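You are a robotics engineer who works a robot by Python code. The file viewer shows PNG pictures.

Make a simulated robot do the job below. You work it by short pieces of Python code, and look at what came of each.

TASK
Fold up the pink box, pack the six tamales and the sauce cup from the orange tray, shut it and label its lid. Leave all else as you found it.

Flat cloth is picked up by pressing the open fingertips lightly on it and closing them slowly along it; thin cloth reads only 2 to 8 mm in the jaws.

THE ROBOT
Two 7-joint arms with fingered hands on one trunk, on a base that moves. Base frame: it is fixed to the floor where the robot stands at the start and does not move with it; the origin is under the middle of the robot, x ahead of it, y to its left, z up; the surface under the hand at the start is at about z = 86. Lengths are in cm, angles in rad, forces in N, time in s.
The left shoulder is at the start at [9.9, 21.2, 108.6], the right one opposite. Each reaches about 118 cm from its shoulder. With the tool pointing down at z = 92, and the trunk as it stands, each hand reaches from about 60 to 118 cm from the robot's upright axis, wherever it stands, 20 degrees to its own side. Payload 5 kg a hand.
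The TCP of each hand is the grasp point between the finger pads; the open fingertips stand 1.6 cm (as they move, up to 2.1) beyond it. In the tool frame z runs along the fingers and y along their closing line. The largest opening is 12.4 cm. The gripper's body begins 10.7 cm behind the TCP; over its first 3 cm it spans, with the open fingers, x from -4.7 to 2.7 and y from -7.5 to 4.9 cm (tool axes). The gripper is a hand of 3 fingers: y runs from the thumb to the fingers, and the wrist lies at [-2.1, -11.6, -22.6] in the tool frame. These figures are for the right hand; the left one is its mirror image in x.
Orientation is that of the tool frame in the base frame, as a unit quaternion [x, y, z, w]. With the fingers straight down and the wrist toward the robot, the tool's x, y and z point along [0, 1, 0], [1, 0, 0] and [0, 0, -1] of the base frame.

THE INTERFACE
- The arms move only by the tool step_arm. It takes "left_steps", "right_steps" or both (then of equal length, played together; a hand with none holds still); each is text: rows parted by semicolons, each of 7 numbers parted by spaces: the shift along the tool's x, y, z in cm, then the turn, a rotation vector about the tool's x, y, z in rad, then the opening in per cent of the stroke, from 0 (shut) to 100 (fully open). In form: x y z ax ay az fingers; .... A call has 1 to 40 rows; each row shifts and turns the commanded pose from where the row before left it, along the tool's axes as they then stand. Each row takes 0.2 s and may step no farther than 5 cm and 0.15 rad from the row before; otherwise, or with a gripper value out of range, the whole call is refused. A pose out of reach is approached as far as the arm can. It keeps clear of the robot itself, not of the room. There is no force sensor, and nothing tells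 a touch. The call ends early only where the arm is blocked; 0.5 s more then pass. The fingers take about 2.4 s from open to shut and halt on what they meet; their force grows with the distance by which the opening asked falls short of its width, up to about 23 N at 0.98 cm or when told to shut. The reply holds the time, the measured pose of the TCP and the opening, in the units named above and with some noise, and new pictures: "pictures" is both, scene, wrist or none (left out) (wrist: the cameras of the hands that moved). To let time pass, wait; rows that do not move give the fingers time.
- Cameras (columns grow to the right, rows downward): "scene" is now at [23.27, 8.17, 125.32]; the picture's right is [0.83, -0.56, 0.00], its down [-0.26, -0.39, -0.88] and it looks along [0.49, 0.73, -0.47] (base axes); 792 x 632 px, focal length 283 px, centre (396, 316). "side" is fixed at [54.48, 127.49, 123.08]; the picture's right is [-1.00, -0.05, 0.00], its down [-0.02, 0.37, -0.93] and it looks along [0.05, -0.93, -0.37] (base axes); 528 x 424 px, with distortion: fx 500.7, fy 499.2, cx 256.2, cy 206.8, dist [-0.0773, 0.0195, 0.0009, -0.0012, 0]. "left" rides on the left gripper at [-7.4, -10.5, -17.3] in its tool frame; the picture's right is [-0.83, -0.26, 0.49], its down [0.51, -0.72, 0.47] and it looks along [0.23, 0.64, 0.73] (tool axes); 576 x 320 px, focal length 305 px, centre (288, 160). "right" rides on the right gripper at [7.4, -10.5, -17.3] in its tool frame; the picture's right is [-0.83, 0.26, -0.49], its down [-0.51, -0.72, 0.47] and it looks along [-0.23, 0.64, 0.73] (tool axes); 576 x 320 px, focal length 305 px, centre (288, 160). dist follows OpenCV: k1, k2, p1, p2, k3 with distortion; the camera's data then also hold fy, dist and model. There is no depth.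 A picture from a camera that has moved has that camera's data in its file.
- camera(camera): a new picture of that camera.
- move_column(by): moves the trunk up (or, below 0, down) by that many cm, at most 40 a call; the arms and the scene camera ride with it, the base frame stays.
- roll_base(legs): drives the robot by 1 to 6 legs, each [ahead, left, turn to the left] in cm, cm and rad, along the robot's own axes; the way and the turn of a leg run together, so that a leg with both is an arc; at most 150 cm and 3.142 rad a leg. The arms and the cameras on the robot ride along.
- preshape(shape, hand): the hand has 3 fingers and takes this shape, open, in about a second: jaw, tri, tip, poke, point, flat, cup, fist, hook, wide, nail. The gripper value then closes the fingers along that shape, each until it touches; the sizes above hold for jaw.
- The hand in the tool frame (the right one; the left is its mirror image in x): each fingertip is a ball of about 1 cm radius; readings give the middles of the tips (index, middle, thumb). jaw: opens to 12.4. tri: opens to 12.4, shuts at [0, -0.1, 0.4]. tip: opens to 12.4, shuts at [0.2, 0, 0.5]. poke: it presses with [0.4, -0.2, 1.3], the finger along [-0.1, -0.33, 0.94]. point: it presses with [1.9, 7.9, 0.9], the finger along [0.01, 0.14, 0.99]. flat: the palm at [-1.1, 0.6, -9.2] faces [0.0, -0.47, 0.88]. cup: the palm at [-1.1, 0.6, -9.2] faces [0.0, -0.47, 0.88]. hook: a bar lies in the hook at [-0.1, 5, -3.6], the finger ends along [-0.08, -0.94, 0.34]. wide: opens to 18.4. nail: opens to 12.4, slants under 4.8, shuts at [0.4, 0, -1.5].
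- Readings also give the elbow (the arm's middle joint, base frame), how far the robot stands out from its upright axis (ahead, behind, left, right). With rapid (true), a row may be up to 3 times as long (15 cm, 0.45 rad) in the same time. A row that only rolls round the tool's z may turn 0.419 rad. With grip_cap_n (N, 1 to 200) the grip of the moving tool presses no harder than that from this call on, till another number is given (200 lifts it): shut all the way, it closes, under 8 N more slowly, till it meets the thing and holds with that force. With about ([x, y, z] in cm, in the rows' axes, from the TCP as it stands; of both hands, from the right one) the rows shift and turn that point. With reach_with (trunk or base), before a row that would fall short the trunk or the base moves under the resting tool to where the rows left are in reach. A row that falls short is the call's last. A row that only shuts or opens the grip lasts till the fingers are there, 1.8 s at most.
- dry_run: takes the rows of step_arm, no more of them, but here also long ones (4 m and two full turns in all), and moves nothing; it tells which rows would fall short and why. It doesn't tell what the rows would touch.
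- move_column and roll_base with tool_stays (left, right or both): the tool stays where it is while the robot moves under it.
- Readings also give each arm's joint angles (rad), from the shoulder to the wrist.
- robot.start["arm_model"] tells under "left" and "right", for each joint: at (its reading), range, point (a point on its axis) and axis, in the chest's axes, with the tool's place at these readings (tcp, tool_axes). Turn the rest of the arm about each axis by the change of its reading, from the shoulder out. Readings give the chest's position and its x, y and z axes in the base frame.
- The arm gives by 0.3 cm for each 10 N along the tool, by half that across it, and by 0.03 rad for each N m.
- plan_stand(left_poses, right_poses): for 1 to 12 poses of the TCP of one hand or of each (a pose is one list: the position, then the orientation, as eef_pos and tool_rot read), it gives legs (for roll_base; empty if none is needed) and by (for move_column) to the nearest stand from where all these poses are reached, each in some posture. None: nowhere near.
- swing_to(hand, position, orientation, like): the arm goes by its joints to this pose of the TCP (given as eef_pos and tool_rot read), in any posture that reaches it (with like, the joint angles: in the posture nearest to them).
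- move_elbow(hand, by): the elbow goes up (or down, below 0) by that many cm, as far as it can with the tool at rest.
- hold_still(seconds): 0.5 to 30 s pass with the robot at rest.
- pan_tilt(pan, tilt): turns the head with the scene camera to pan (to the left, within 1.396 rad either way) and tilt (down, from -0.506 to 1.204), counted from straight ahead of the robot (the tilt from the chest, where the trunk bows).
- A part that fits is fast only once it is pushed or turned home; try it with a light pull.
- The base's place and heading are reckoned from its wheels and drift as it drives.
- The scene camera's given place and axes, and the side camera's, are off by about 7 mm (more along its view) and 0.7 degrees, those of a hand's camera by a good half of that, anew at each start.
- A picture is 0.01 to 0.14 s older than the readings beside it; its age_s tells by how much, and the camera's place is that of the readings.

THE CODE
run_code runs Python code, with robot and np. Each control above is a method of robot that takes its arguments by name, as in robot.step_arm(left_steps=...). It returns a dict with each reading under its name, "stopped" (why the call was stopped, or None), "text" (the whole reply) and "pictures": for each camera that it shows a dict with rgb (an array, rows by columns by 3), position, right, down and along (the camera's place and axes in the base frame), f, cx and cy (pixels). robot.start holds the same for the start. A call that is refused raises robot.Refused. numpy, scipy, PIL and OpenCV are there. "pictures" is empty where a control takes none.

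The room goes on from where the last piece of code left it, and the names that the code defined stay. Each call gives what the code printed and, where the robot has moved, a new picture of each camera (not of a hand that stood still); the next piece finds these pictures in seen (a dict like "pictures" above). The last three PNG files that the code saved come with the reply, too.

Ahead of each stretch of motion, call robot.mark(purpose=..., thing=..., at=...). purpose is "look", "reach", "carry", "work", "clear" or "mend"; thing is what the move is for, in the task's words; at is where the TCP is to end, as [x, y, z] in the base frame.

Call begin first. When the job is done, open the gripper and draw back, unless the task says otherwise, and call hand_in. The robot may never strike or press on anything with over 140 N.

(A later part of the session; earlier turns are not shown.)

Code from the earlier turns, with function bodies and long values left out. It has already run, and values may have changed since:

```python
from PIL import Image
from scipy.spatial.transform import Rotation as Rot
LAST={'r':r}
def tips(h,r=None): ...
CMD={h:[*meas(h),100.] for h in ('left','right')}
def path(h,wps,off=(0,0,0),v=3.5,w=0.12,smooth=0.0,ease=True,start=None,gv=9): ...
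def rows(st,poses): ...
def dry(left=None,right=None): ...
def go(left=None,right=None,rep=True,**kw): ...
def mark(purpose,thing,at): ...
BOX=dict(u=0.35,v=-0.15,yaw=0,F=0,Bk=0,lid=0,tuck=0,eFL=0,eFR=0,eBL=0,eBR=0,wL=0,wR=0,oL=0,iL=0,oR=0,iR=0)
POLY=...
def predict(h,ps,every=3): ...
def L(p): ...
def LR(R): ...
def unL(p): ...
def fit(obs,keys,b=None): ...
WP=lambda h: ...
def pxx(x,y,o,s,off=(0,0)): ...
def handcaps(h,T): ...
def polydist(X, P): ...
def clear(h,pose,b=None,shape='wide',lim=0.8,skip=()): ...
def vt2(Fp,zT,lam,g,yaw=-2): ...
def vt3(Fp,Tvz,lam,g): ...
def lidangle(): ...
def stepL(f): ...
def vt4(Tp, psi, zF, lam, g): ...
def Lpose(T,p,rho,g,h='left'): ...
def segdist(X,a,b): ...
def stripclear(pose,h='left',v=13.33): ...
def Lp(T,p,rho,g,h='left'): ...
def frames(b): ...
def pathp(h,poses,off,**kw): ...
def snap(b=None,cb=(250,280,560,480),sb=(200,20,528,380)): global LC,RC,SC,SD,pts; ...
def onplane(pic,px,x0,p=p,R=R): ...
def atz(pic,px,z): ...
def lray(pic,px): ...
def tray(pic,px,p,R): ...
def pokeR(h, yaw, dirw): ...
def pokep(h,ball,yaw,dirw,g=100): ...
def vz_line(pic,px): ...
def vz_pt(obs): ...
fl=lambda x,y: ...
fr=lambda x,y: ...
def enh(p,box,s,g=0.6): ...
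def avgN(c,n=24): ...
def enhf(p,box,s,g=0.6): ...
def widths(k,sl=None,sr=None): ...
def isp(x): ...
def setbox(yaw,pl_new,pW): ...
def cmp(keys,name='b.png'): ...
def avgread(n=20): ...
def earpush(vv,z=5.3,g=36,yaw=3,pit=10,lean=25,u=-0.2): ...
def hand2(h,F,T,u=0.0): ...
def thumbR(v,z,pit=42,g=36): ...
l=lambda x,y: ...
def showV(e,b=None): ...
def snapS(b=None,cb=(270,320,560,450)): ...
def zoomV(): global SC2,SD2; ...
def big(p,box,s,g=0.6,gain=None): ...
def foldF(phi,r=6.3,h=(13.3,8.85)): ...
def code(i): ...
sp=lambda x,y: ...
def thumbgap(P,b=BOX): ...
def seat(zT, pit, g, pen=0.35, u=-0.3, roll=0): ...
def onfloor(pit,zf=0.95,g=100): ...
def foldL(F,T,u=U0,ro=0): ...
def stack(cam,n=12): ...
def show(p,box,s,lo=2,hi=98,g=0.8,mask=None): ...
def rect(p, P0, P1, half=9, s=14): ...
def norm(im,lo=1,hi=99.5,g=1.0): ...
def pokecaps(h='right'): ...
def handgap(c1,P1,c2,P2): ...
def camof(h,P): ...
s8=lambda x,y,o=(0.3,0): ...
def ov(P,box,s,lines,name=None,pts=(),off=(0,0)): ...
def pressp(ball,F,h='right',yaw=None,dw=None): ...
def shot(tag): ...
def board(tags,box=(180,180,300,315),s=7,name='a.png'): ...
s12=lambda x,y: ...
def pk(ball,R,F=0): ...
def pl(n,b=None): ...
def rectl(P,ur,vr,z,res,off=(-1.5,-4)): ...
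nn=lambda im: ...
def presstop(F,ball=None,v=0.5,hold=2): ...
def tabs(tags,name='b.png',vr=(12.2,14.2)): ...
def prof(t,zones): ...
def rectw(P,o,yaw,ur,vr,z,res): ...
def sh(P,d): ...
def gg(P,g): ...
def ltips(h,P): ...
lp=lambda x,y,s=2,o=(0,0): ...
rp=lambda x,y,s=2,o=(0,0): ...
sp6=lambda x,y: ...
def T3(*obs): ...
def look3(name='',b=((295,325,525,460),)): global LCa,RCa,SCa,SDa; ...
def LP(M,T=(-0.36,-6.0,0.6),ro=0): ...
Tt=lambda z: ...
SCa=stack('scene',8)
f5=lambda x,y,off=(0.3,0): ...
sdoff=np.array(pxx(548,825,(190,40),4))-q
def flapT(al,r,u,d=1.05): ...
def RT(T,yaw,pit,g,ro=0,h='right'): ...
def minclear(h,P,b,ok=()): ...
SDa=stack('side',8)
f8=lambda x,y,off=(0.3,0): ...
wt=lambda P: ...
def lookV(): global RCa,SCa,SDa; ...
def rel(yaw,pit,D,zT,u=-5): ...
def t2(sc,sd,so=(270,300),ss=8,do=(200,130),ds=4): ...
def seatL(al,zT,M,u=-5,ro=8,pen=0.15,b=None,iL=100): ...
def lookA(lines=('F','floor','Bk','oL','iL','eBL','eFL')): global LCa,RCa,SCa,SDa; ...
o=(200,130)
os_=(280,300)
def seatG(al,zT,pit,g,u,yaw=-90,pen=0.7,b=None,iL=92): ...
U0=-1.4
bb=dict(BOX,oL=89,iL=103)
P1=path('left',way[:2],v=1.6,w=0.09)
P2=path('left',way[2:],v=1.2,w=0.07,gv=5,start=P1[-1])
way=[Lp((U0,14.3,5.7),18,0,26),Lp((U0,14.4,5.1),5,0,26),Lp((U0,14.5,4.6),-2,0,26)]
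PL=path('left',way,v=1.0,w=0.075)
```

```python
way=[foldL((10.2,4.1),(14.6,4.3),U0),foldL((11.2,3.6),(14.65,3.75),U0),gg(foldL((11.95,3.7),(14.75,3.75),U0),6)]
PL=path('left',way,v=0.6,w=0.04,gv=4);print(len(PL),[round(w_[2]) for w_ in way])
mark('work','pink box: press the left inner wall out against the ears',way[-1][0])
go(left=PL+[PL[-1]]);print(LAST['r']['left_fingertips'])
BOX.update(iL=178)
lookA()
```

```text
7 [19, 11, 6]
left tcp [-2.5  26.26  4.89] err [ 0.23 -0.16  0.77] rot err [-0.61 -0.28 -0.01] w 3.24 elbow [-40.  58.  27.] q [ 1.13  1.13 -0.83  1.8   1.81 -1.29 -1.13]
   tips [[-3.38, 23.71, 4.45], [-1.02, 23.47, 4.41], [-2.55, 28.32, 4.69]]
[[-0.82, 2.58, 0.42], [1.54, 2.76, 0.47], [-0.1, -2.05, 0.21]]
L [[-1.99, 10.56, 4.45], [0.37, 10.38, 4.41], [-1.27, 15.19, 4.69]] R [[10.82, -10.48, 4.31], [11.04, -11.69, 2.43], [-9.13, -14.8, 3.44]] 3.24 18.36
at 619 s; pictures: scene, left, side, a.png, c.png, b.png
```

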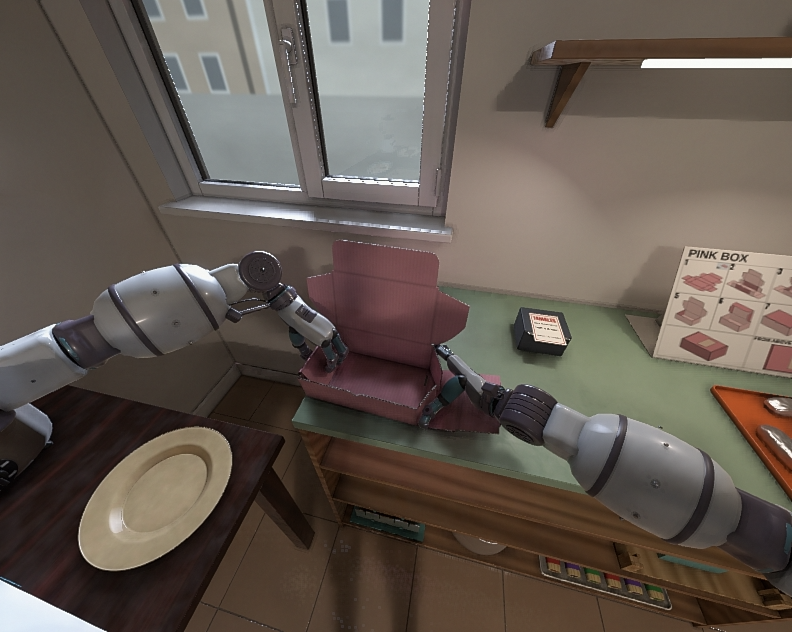

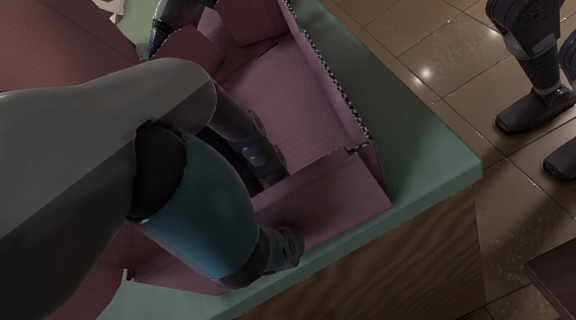

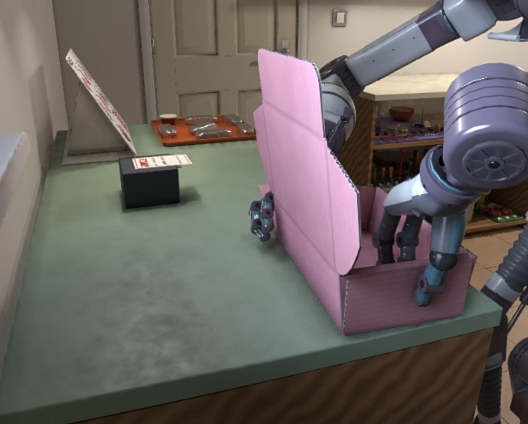

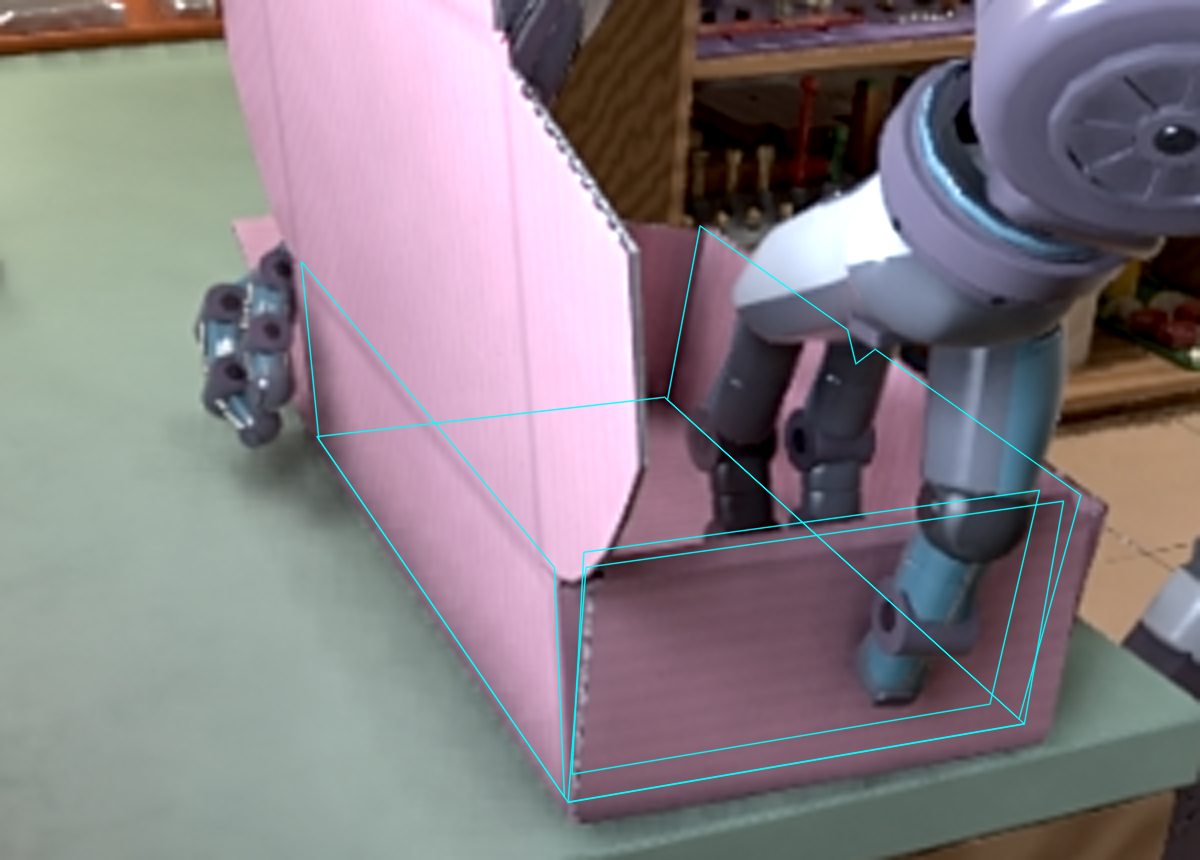

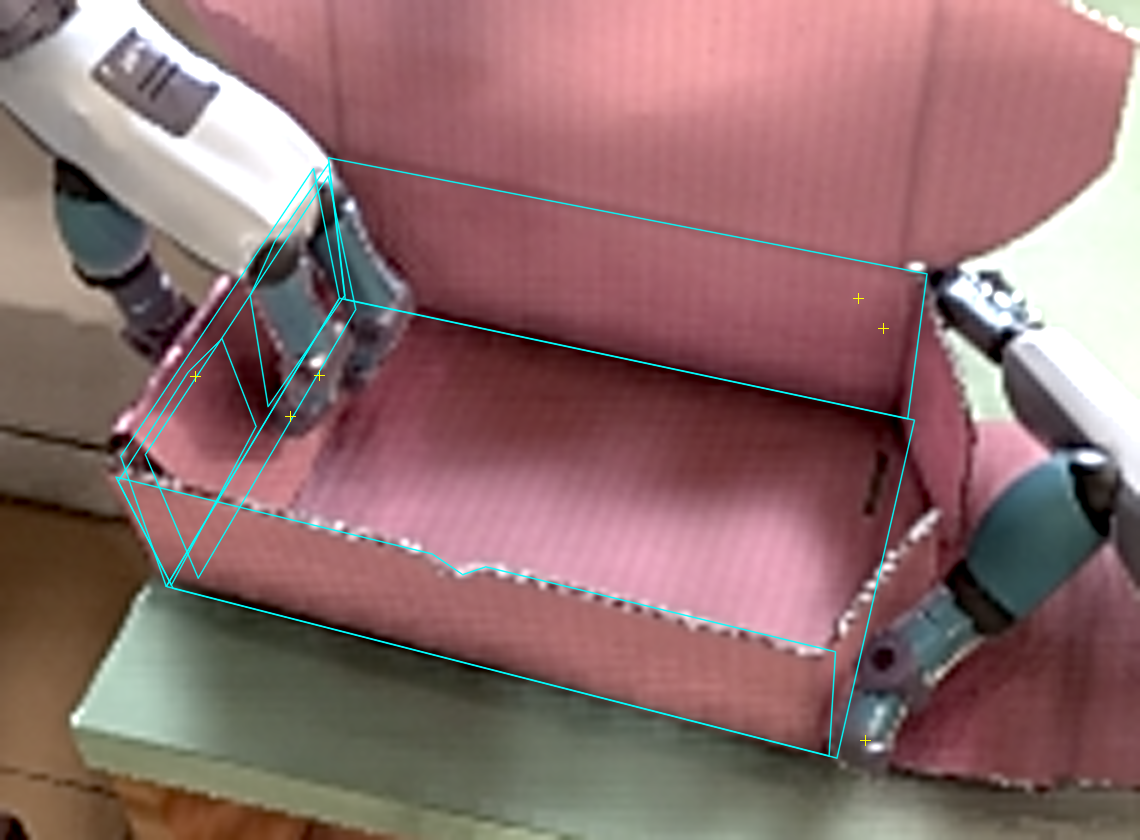

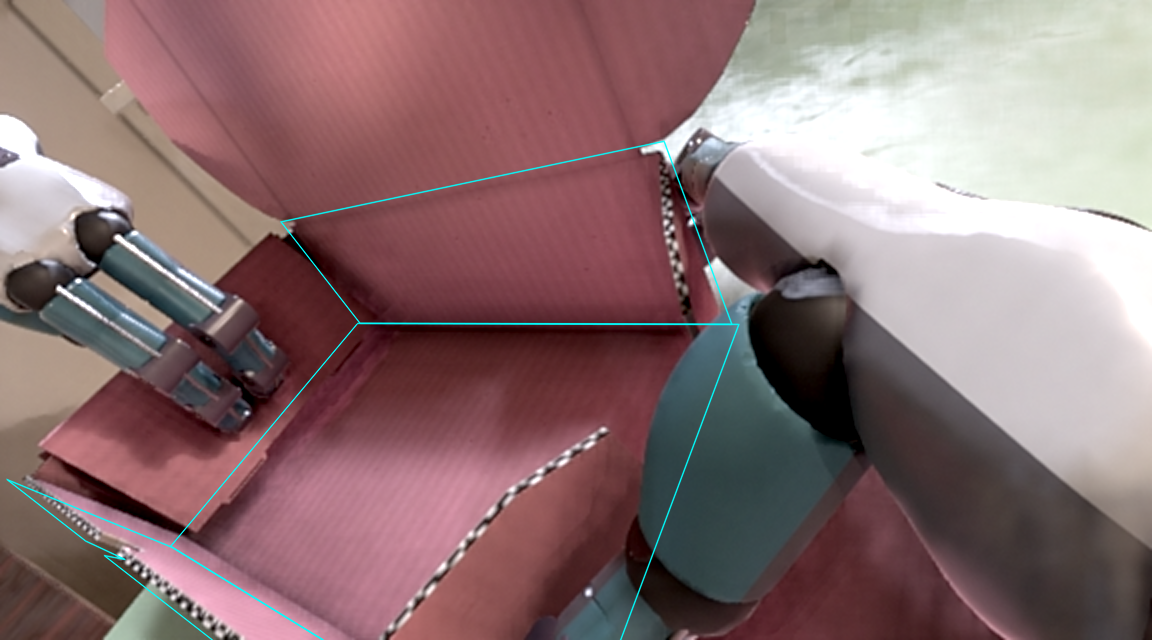

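```python
P=sh(CMD['left'],(0,-0.25,0.75))
PL=path('left',[P],v=0.4)
mark('work','pink box: press the left inner wall out against the ears',P[0])
go(left=PL+[gg(P,0)]);print(LAST['r']['left_fingertips'])
lookA()
```

```text
left tcp [-2.52 26.13  4.96] err [ 0.21 -0.05  0.09] rot err [-0.33  0.02 -0.01] w 3.14 elbow [-39.  58.  27.] q [ 1.13  1.12 -0.83  1.81  1.8  -1.3  -1.11]
   tips [[-3.41, 23.57, 4.51], [-1.05, 23.33, 4.46], [-2.52, 28.23, 4.79]]
[[-0.82, 2.58, 0.42], [1.54, 2.76, 0.47], [-0.05, -2.1, 0.2]]
L [[-2.01, 10.43, 4.51], [0.35, 10.25, 4.46], [-1.24, 15.1, 4.79]] R [[10.88, -10.35, 4.39], [11.09, -11.56, 2.51], [-9.07, -14.65, 3.57]] 3.14 18.35
at 620 s; pictures: scene, side, a.png, c.png, b.png
```

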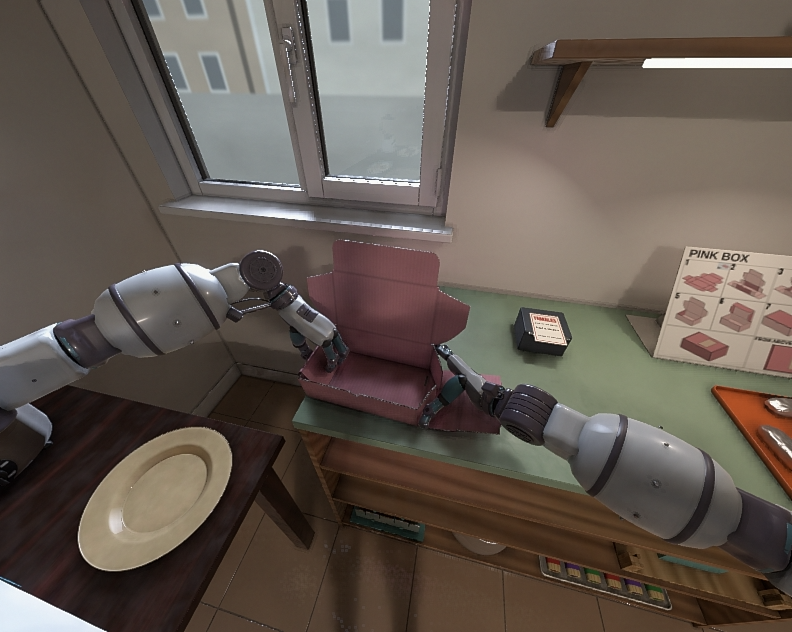

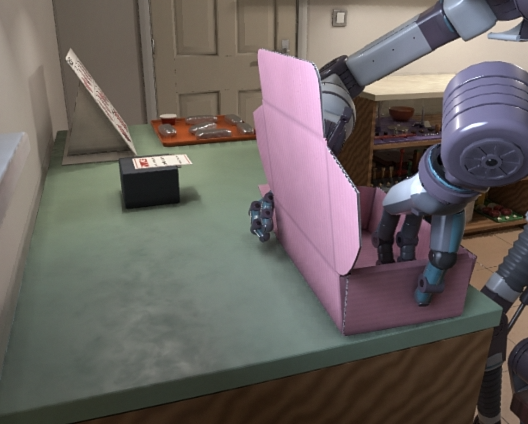

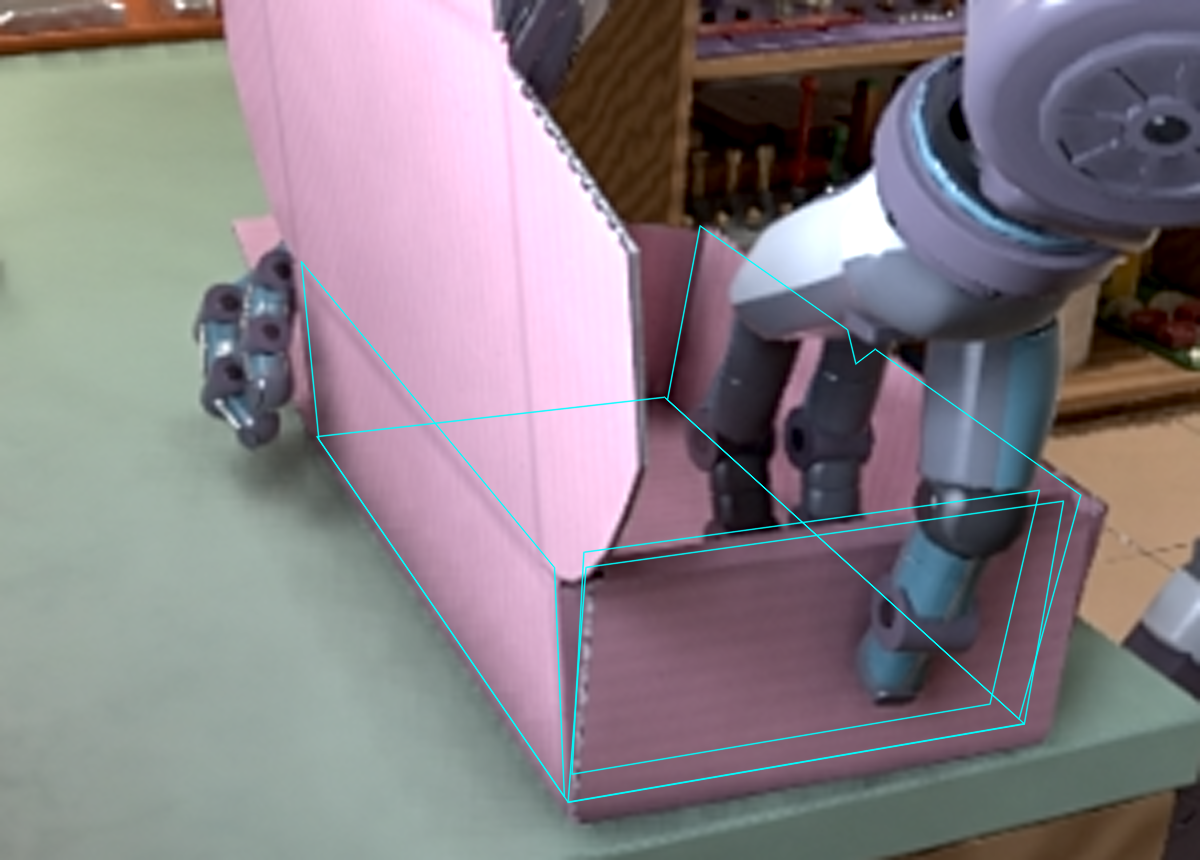

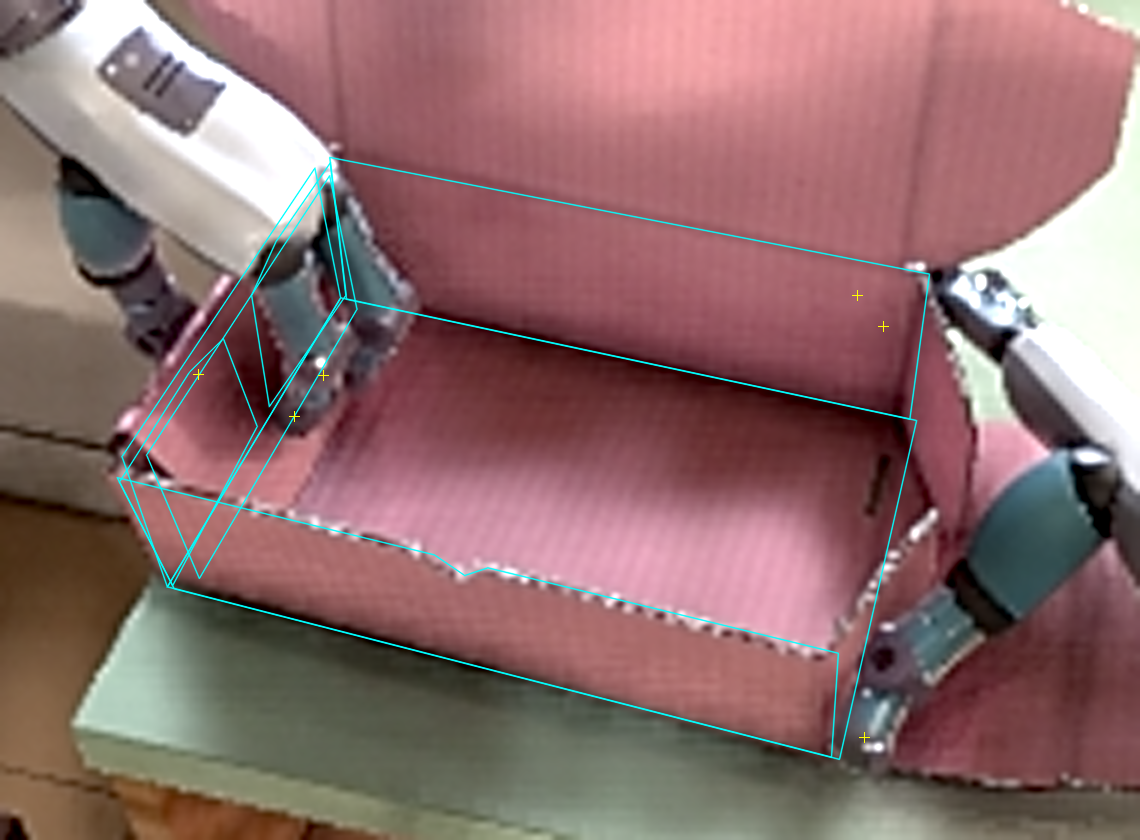

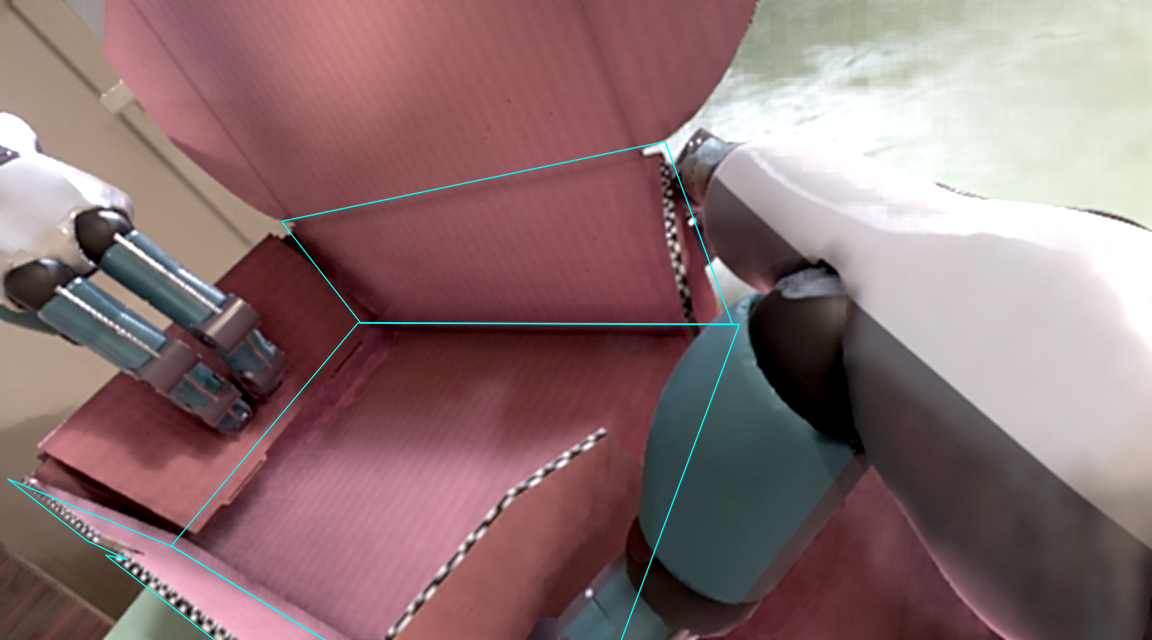

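```python
P0_=CMD['left'];print(unL(P0_[0]))
P1_=gg(sh(P0_,(0,-0.55,0)),30)
ps=[gg(sh(P0_,(0,-0.15,0)),30),gg(sh(P0_,(0,-0.35,0)),30),P1_]
Pe=gg(foldL((11.9,3.55),(14.7,3.85),U0),6)
ps2=path('left',[Pe],v=0.4,w=0.04,gv=3.0,start=P1_,ease=False)
print([round(p[2],1) for p in ps2])
mark('work','pink box: press the left inner wall out against the ears',Pe[0])
go(left=ps+ps2+[Pe]);print(LAST['r']['left_fingertips'])
lookA()
```

```text
[-1.4  13.04  4.87]
[27.0, 24.0, 21.0, 18.0, 15.0, 12.0, 9.0, 6.0]
left tcp [-2.51 26.2   4.53] err [ 0.22 -0.13  0.44] rot err [-0.74  0.25 -0.22] w 2.95 elbow [-39.  57.  28.] q [ 1.17  1.11 -0.87  1.83  1.73 -1.32 -1.06]
   tips [[-3.38, 24.08, 3.92], [-1.13, 23.84, 3.94], [-2.44, 28.31, 4.5]]
[[-0.81, 2.2, 0.41], [1.45, 2.37, 0.36], [0.01, -2.09, 0.23]]
L [[-2.0, 10.93, 3.92], [0.26, 10.75, 3.94], [-1.16, 15.18, 4.5]] R [[10.84, -10.46, 4.22], [11.06, -11.67, 2.34], [-9.16, -14.9, 3.37]] 2.95 18.34
at 623 s; pictures: scene, left, side, a.png, c.png, b.png
```

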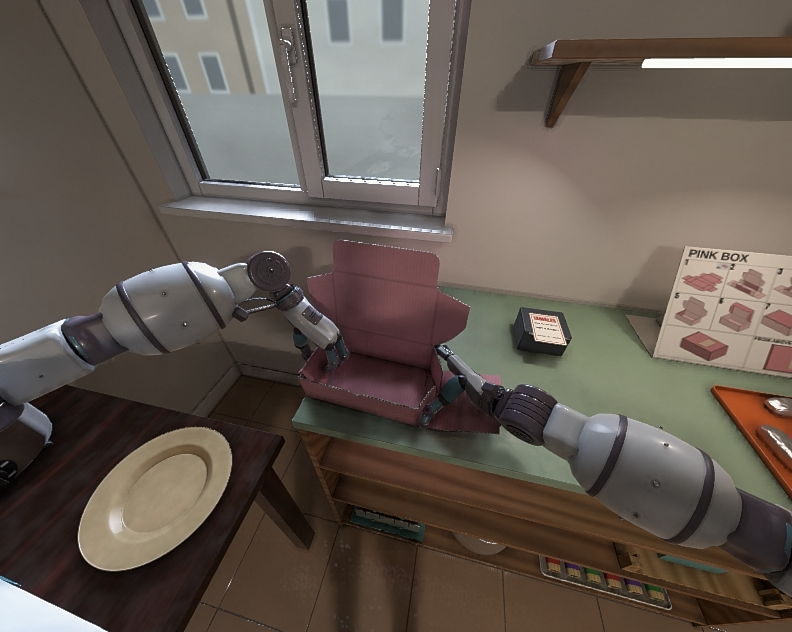

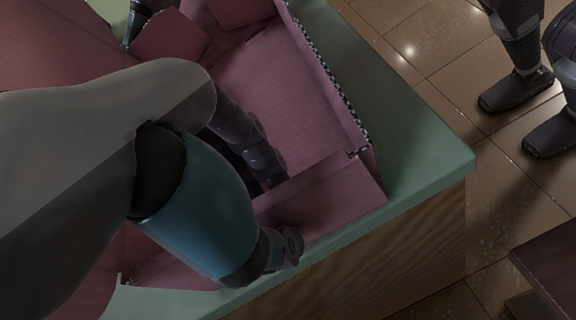

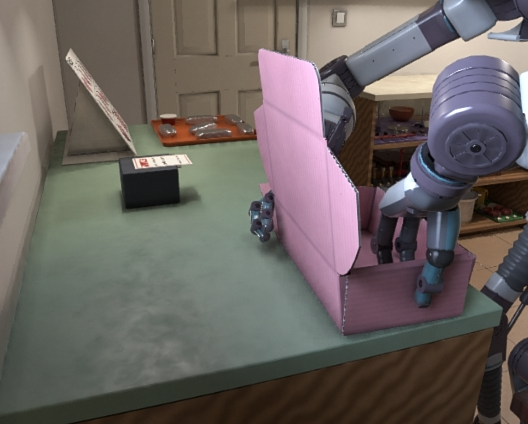

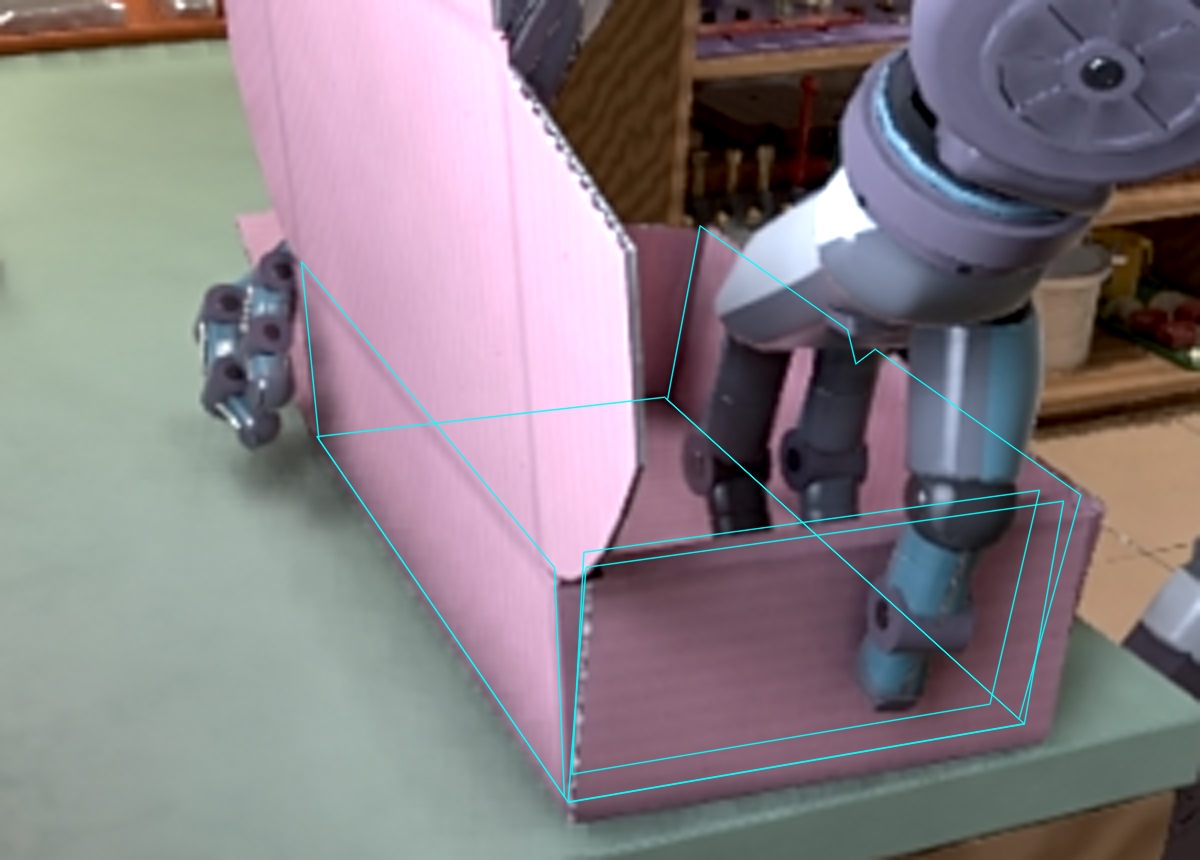

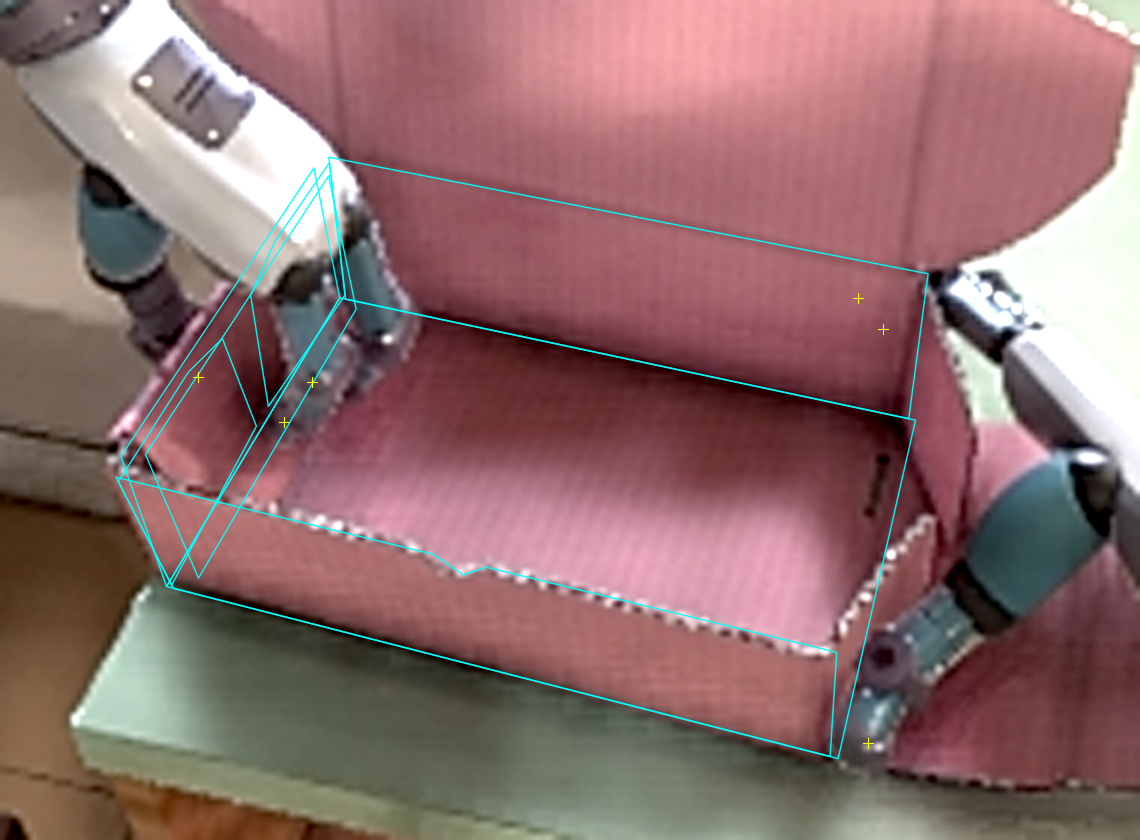

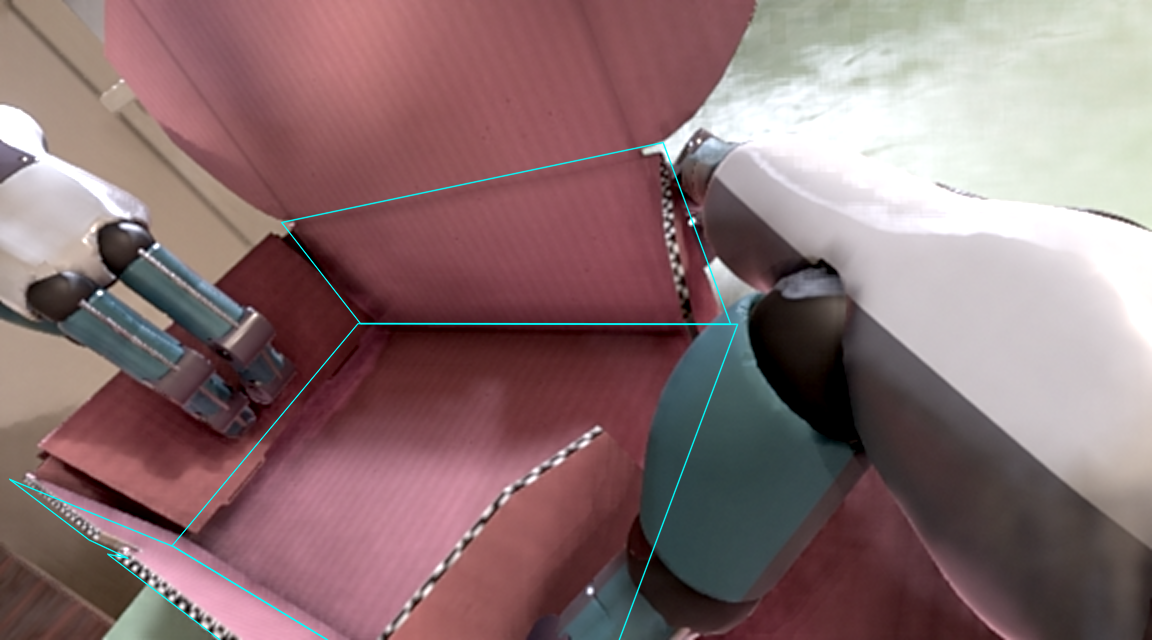

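```python
LCa=stack('left',16);RCa=stack('right',16)
Image.fromarray(show(LCa,(310,110,410,220),10,hi=99)).save('a.png')
Image.fromarray(show(RCa,(0,190,140,300),9,hi=99)).save('b.png')
Image.fromarray(np.hstack([show(LCa,(100,245,170,310),9,hi=99),show(RCa,(115,95,205,190),9,hi=99)[:585]])).save('c.png')
```

```text
at 623 s; pictures: a.png, b.png, c.png
```

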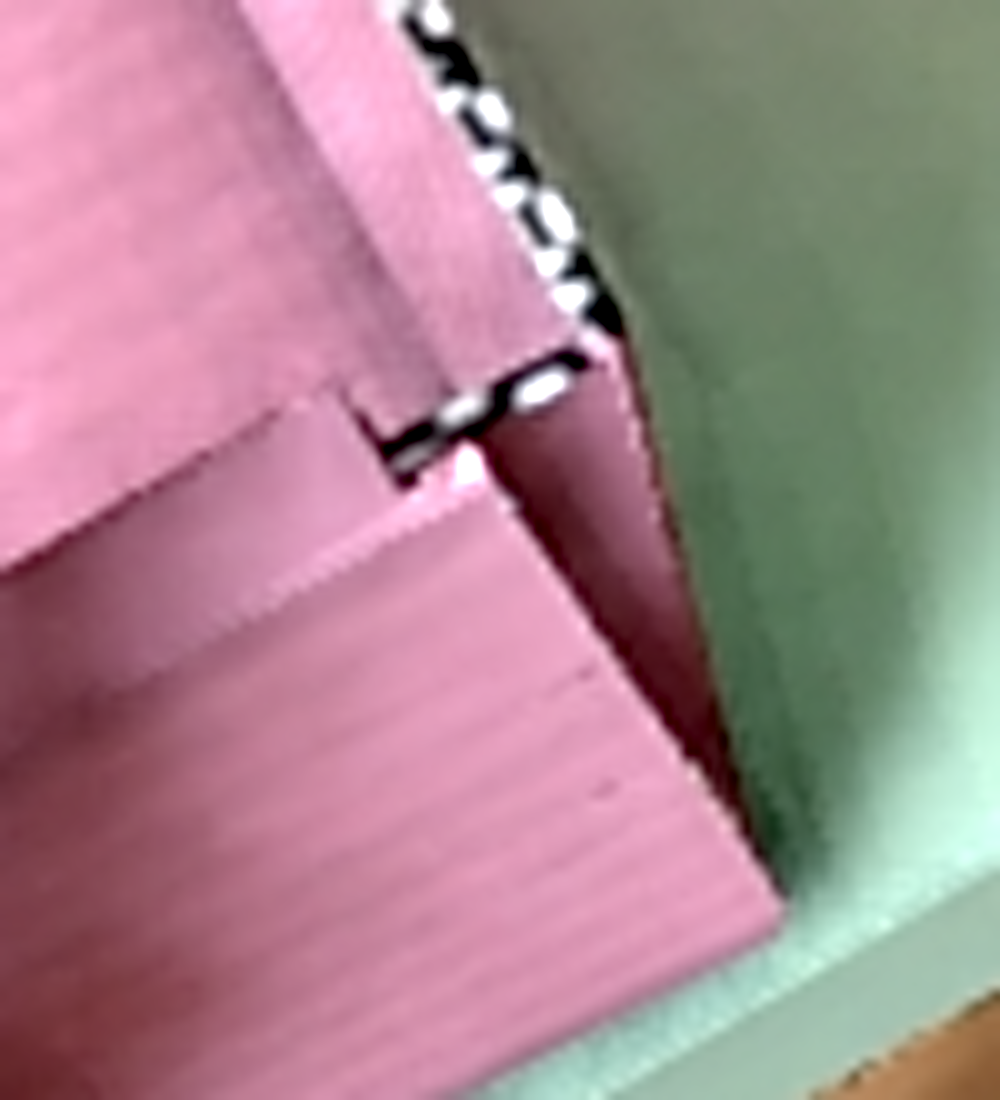

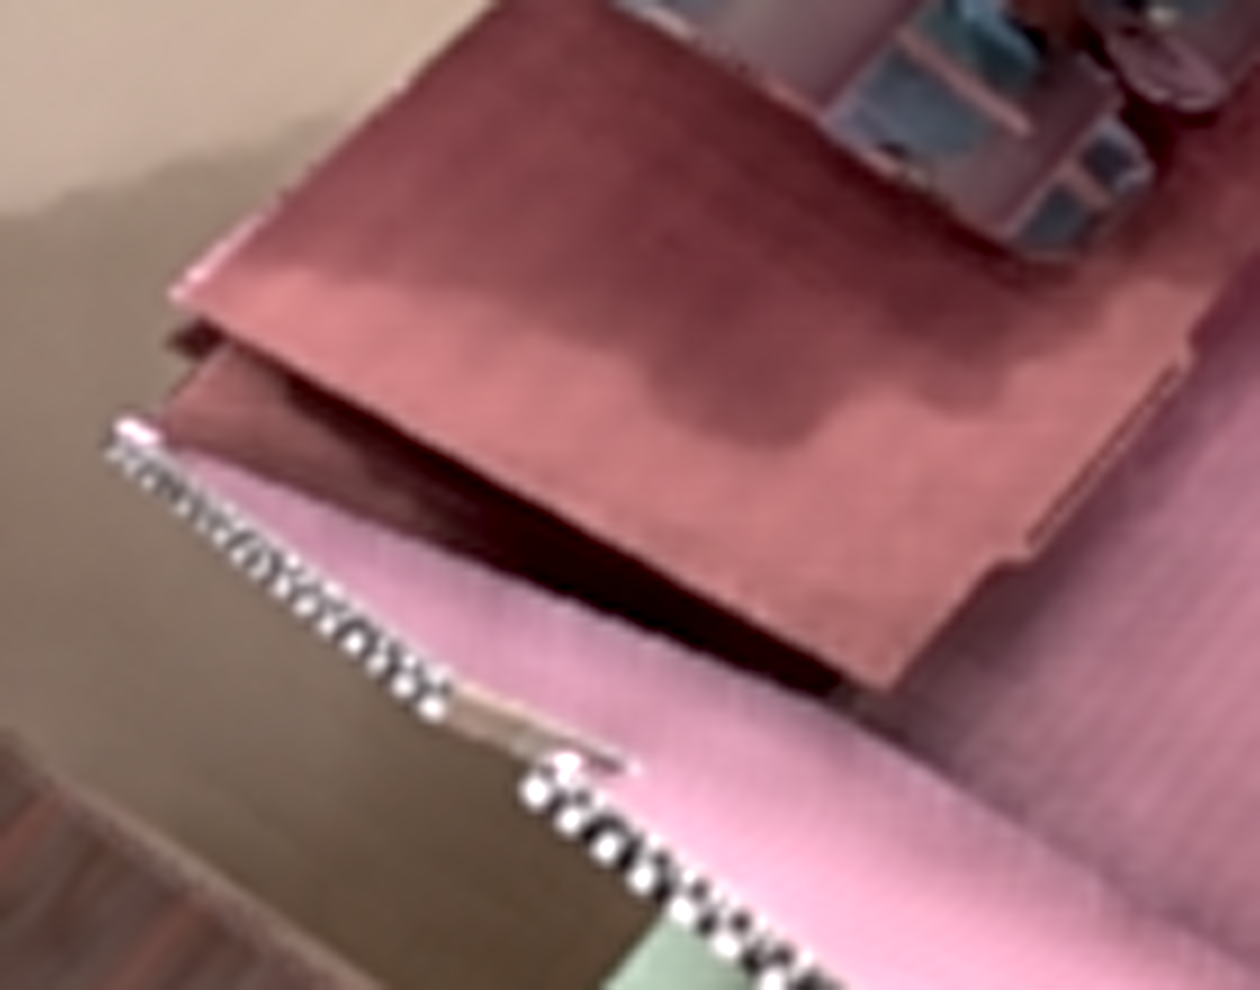

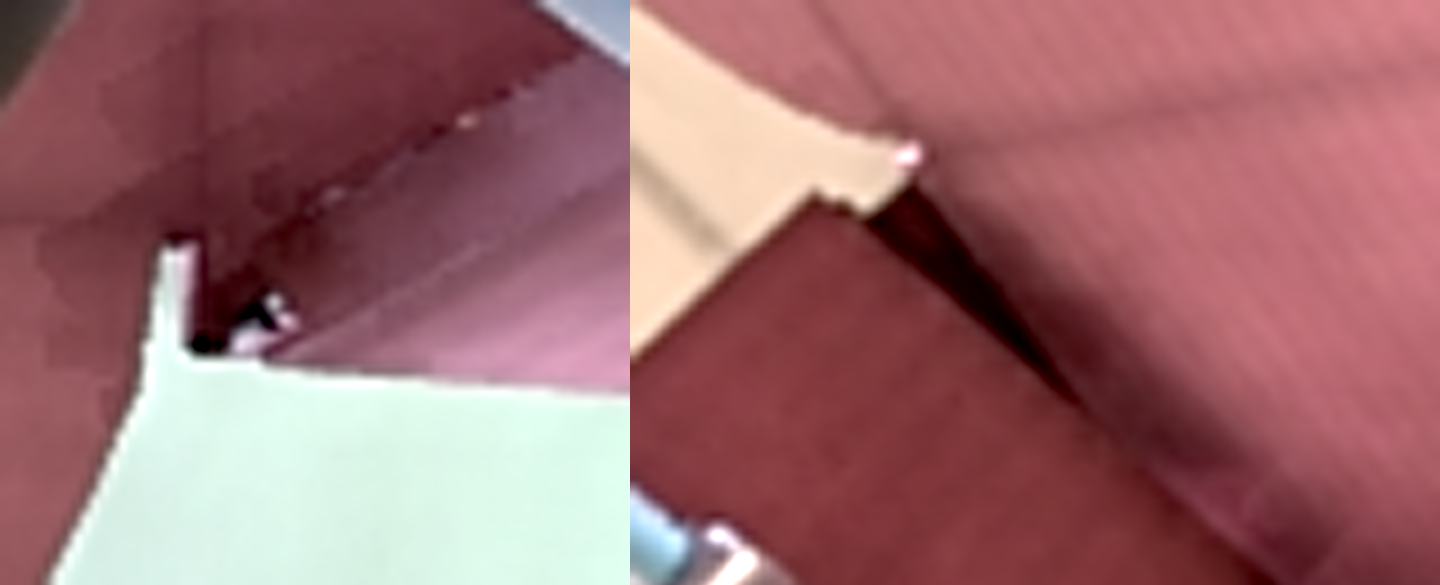

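```python
obs=[(SDa,('Bk',(8.3,13.45)),pxx(558,583,o,4,sdoff)),(SDa,('floor',(8.2,13.75)),pxx(574,818,o,4,sdoff)),(SDa,('floor',(-8.2,13.75)),pxx(1045,737,o,4,sdoff)),(SDa,('oL',(8.2,8.3)),pxx(592,583,o,4,sdoff)),(SDa,('F',(-8.3,13.45)),pxx(1100,505,o,4,sdoff)),
(SDa,('F',(-8.3,-13.45)),pxx(703,227,o,4,sdoff)),(SCa,('F',(-7.3,0)),pxx(447,570,os_,6,(0.3,0))),
(SCa,('floor',(8.2,-13.45)),pxx(898,422,os_,6,(0.3,0))),(SCa,('F',(-8.3,-13.45)),pxx(825,652,os_,6,(0.3,0))),(SCa,('Bk',(8.3,-13.45)),pxx(918,268,os_,6,(0.3,0))),(SCa,('F',(-8.3,13.45)),pxx(112,468,os_,6,(0.3,0)))]
BOX.update(fit(obs,['u','v','yaw','F','Bk','oL']));BOX.update(iL=156,eFR=70,eBR=64,oR=12)
print([unL(t).round(2) for t in tips('left')],[unL(t).round(2) for t in tips('right')])
c=CMD['right'];dret=LR(np.eye(3))@np.array([-0.05,-0.92,0.38])
r1=[c[0]+dret*10,c[1],100]
pret=path('right',[[c[0]+dret*2.0,c[1],100],r1],v=2.6,smooth=0.3)
for P in [c]+pret: print({k:v for k,v in clear('right',P,BOX,lim=0.5).items()})
dry(right=pret);predict('right',pret,3)
```

```text
{'u': -1.7, 'v': 13.8, 'yaw': -1.4, 'F': 84.1, 'Bk': 82.6, 'oL': 89.4} res 2.2
[array([-1.98, 10.26,  3.92]), array([ 0.28, 10.08,  3.94]), array([-1.14, 14.51,  4.5 ])] [array([ 10.86, -11.13,   4.22]), array([ 11.08, -12.34,   2.34]), array([ -9.14, -15.57,   3.37])]
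{}
{}
{}
{}
{}
{}
{}
right 6 every row is in reach
right fingertips at the last pose, as now bent (base frame): [[59.1, 44.2, 94.2], [59.7, 43.1, 92.1], [41.3, 34.1, 93.2]]
0 [-1.4  1.4  2.9] [ 1.19  0.81 -1.32  1.98  0.64 -0.35  1.58] e 0.00 m 0.53 bulb,elb,wr [-16. -33.  14.] [-31. -59.  18.] [-10. -21.  13.]
3 [-1.9 -4.6  5.4] [ 1.29  0.95 -1.39  2.04  0.76 -0.27  1.53] e 0.00 m 0.47 bulb,elb,wr [-16. -39.  17.] [-33. -64.  24.] [-10. -27.  15.]
5 [-2.1 -7.   6.4] [ 1.34  1.   -1.44  2.05  0.82 -0.23  1.5 ] e 0.00 m 0.46 bulb,elb,wr [-17. -41.  19.] [-34. -65.  26.] [-10. -29.  16.]
at 623 s; pictures: scene, side
```

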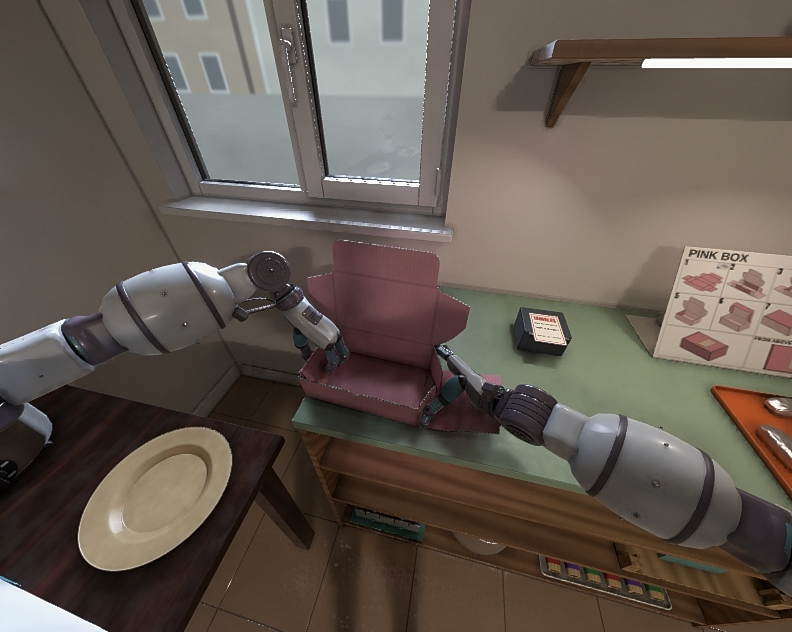

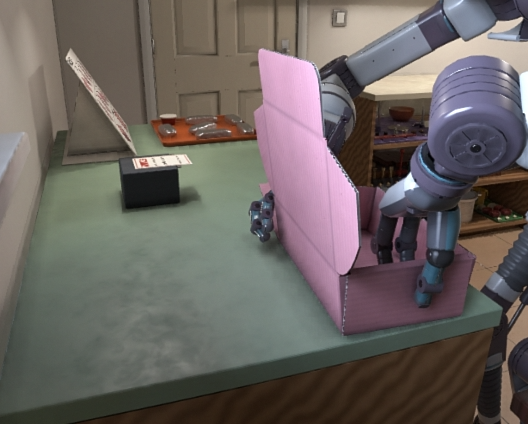

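```python
mark('clear','pink box',r1[0])
go(right=pret,rep=False)
hov=pokep('right',(-6.4,13.0,11.2),107,(0.45,0.0,-1))
mark('reach','top of the left inner wall of the pink box',hov[0])
LAST['r']=robot.preshape(shape='poke',hand='right');CMD['right'][2]=100
c=CMD['right']
mid=[L((-8.5,-6,17.0)),Rot.from_matrix([c[1],hov[1]]).mean().as_matrix(),100]
pre=pokep('right',(-7.2,9.5,13.5),104,(0.45,0.0,-1))
pp=path('right',[mid,pre,hov],v=3.6,w=0.12,smooth=1.5)
Lc=handcaps('left',np.array(LAST['r']['left_fingertips']))
def pclear(h,p,b=None,lim=2):
    T=frames(b or BOX);out={}
    for a,c_,r,n in pokecaps(h):
        X=p[0]+np.linspace(a,c_,10)@p[1].T
        for k,pl_ in POLY.items():
            d=polydist((X-T[k][0])@T[k][1],pl_).min()-r
            if d<lim: out[n+'-'+k]=round(float(min(d,out.get(n+'-'+k,9))),1)
    return out
print([handgap(pokecaps(),p,Lc,CMD['left']) for p in pp[-5:]]);print([pclear('right',p,lim=1.5) for p in pp])
t=robot.dry_run(right_steps=rows(CMD['right'],pp))['text'];print(t);predict('right',pp,4)
lookA()
```

```text
[(2.99, 'f1/palm'), (2.06, 'f0/palm'), (1.77, 'f1/palm'), (1.23, 'f1/palm'), (0.79, 'th0/palm')]
[{}, {'f0-eFR': 1.3}, {'f0-eFR': 0.6}, {'f0-eFR': 1.2}, {}, {}, {}, {}, {}, {}, {}, {}, {}, {}, {}, {}, {}, {}, {}, {'f0-sL': 1.4, 'f0-iL': 1.5}]
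every row is in reach
right fingertips at the last pose, as now bent (base frame): [[33.2, 71.2, 97.2], [34.4, 69.5, 102.7], [32.2, 68.4, 101.5]]
0 [-2.4 -6.4  6.8] [ 1.35  1.   -1.44  2.06  0.84 -0.23  1.45] e 0.00 m 0.45 bulb,elb,wr [-17. -41.  19.] [-33. -65.  26.] [-10. -29.  16.]
4 [-6.   0.1 11.4] [ 1.61  0.91 -1.64  2.13  0.86 -0.22  1.19] e 0.00 m 0.39 bulb,elb,wr [-15. -36.  25.] [-27. -63.  31.] [-10. -23.  22.]
8 [-9.3  7.1 15.7] [ 1.91  0.74 -1.84  2.16  0.9  -0.22  0.96] e 0.00 m 0.36 bulb,elb,wr [-12. -28.  32.] [-20. -57.  39.] [-11. -15.  29.]
12 [-9.4 14.4 15.7] [ 2.14  0.48 -2.03  2.06  0.88 -0.13  0.78] e 0.00 m 0.45 bulb,elb,wr [ -9. -18.  37.] [-14. -46.  49.] [-9. -6. 31.]
16 [-8.3 22.1 13.8] [ 2.31  0.17 -2.17  1.91  0.81 -0.03  0.65] e 0.00 m 0.39 bulb,elb,wr [-8. -7. 40.] [-12. -32.  57.] [-8.  5. 32.]
19 [-7.3 26.8 11.7] [ 2.36 -0.01 -2.25  1.78  0.81  0.07  0.66] e 0.00 m 0.31 bulb,elb,wr [-7. -0. 40.] [-12. -24.  59.] [-7. 10. 31.]
L [[-1.97, 10.28, 3.88], [0.29, 10.1, 3.93], [-1.13, 14.53, 4.49]] R [[0.43, -20.28, 6.49], [0.59, -26.04, 7.91], [0.57, -24.21, 9.92]] 2.93 0.01
at 626 s; pictures: scene, right, side, a.png, c.png, b.png
```

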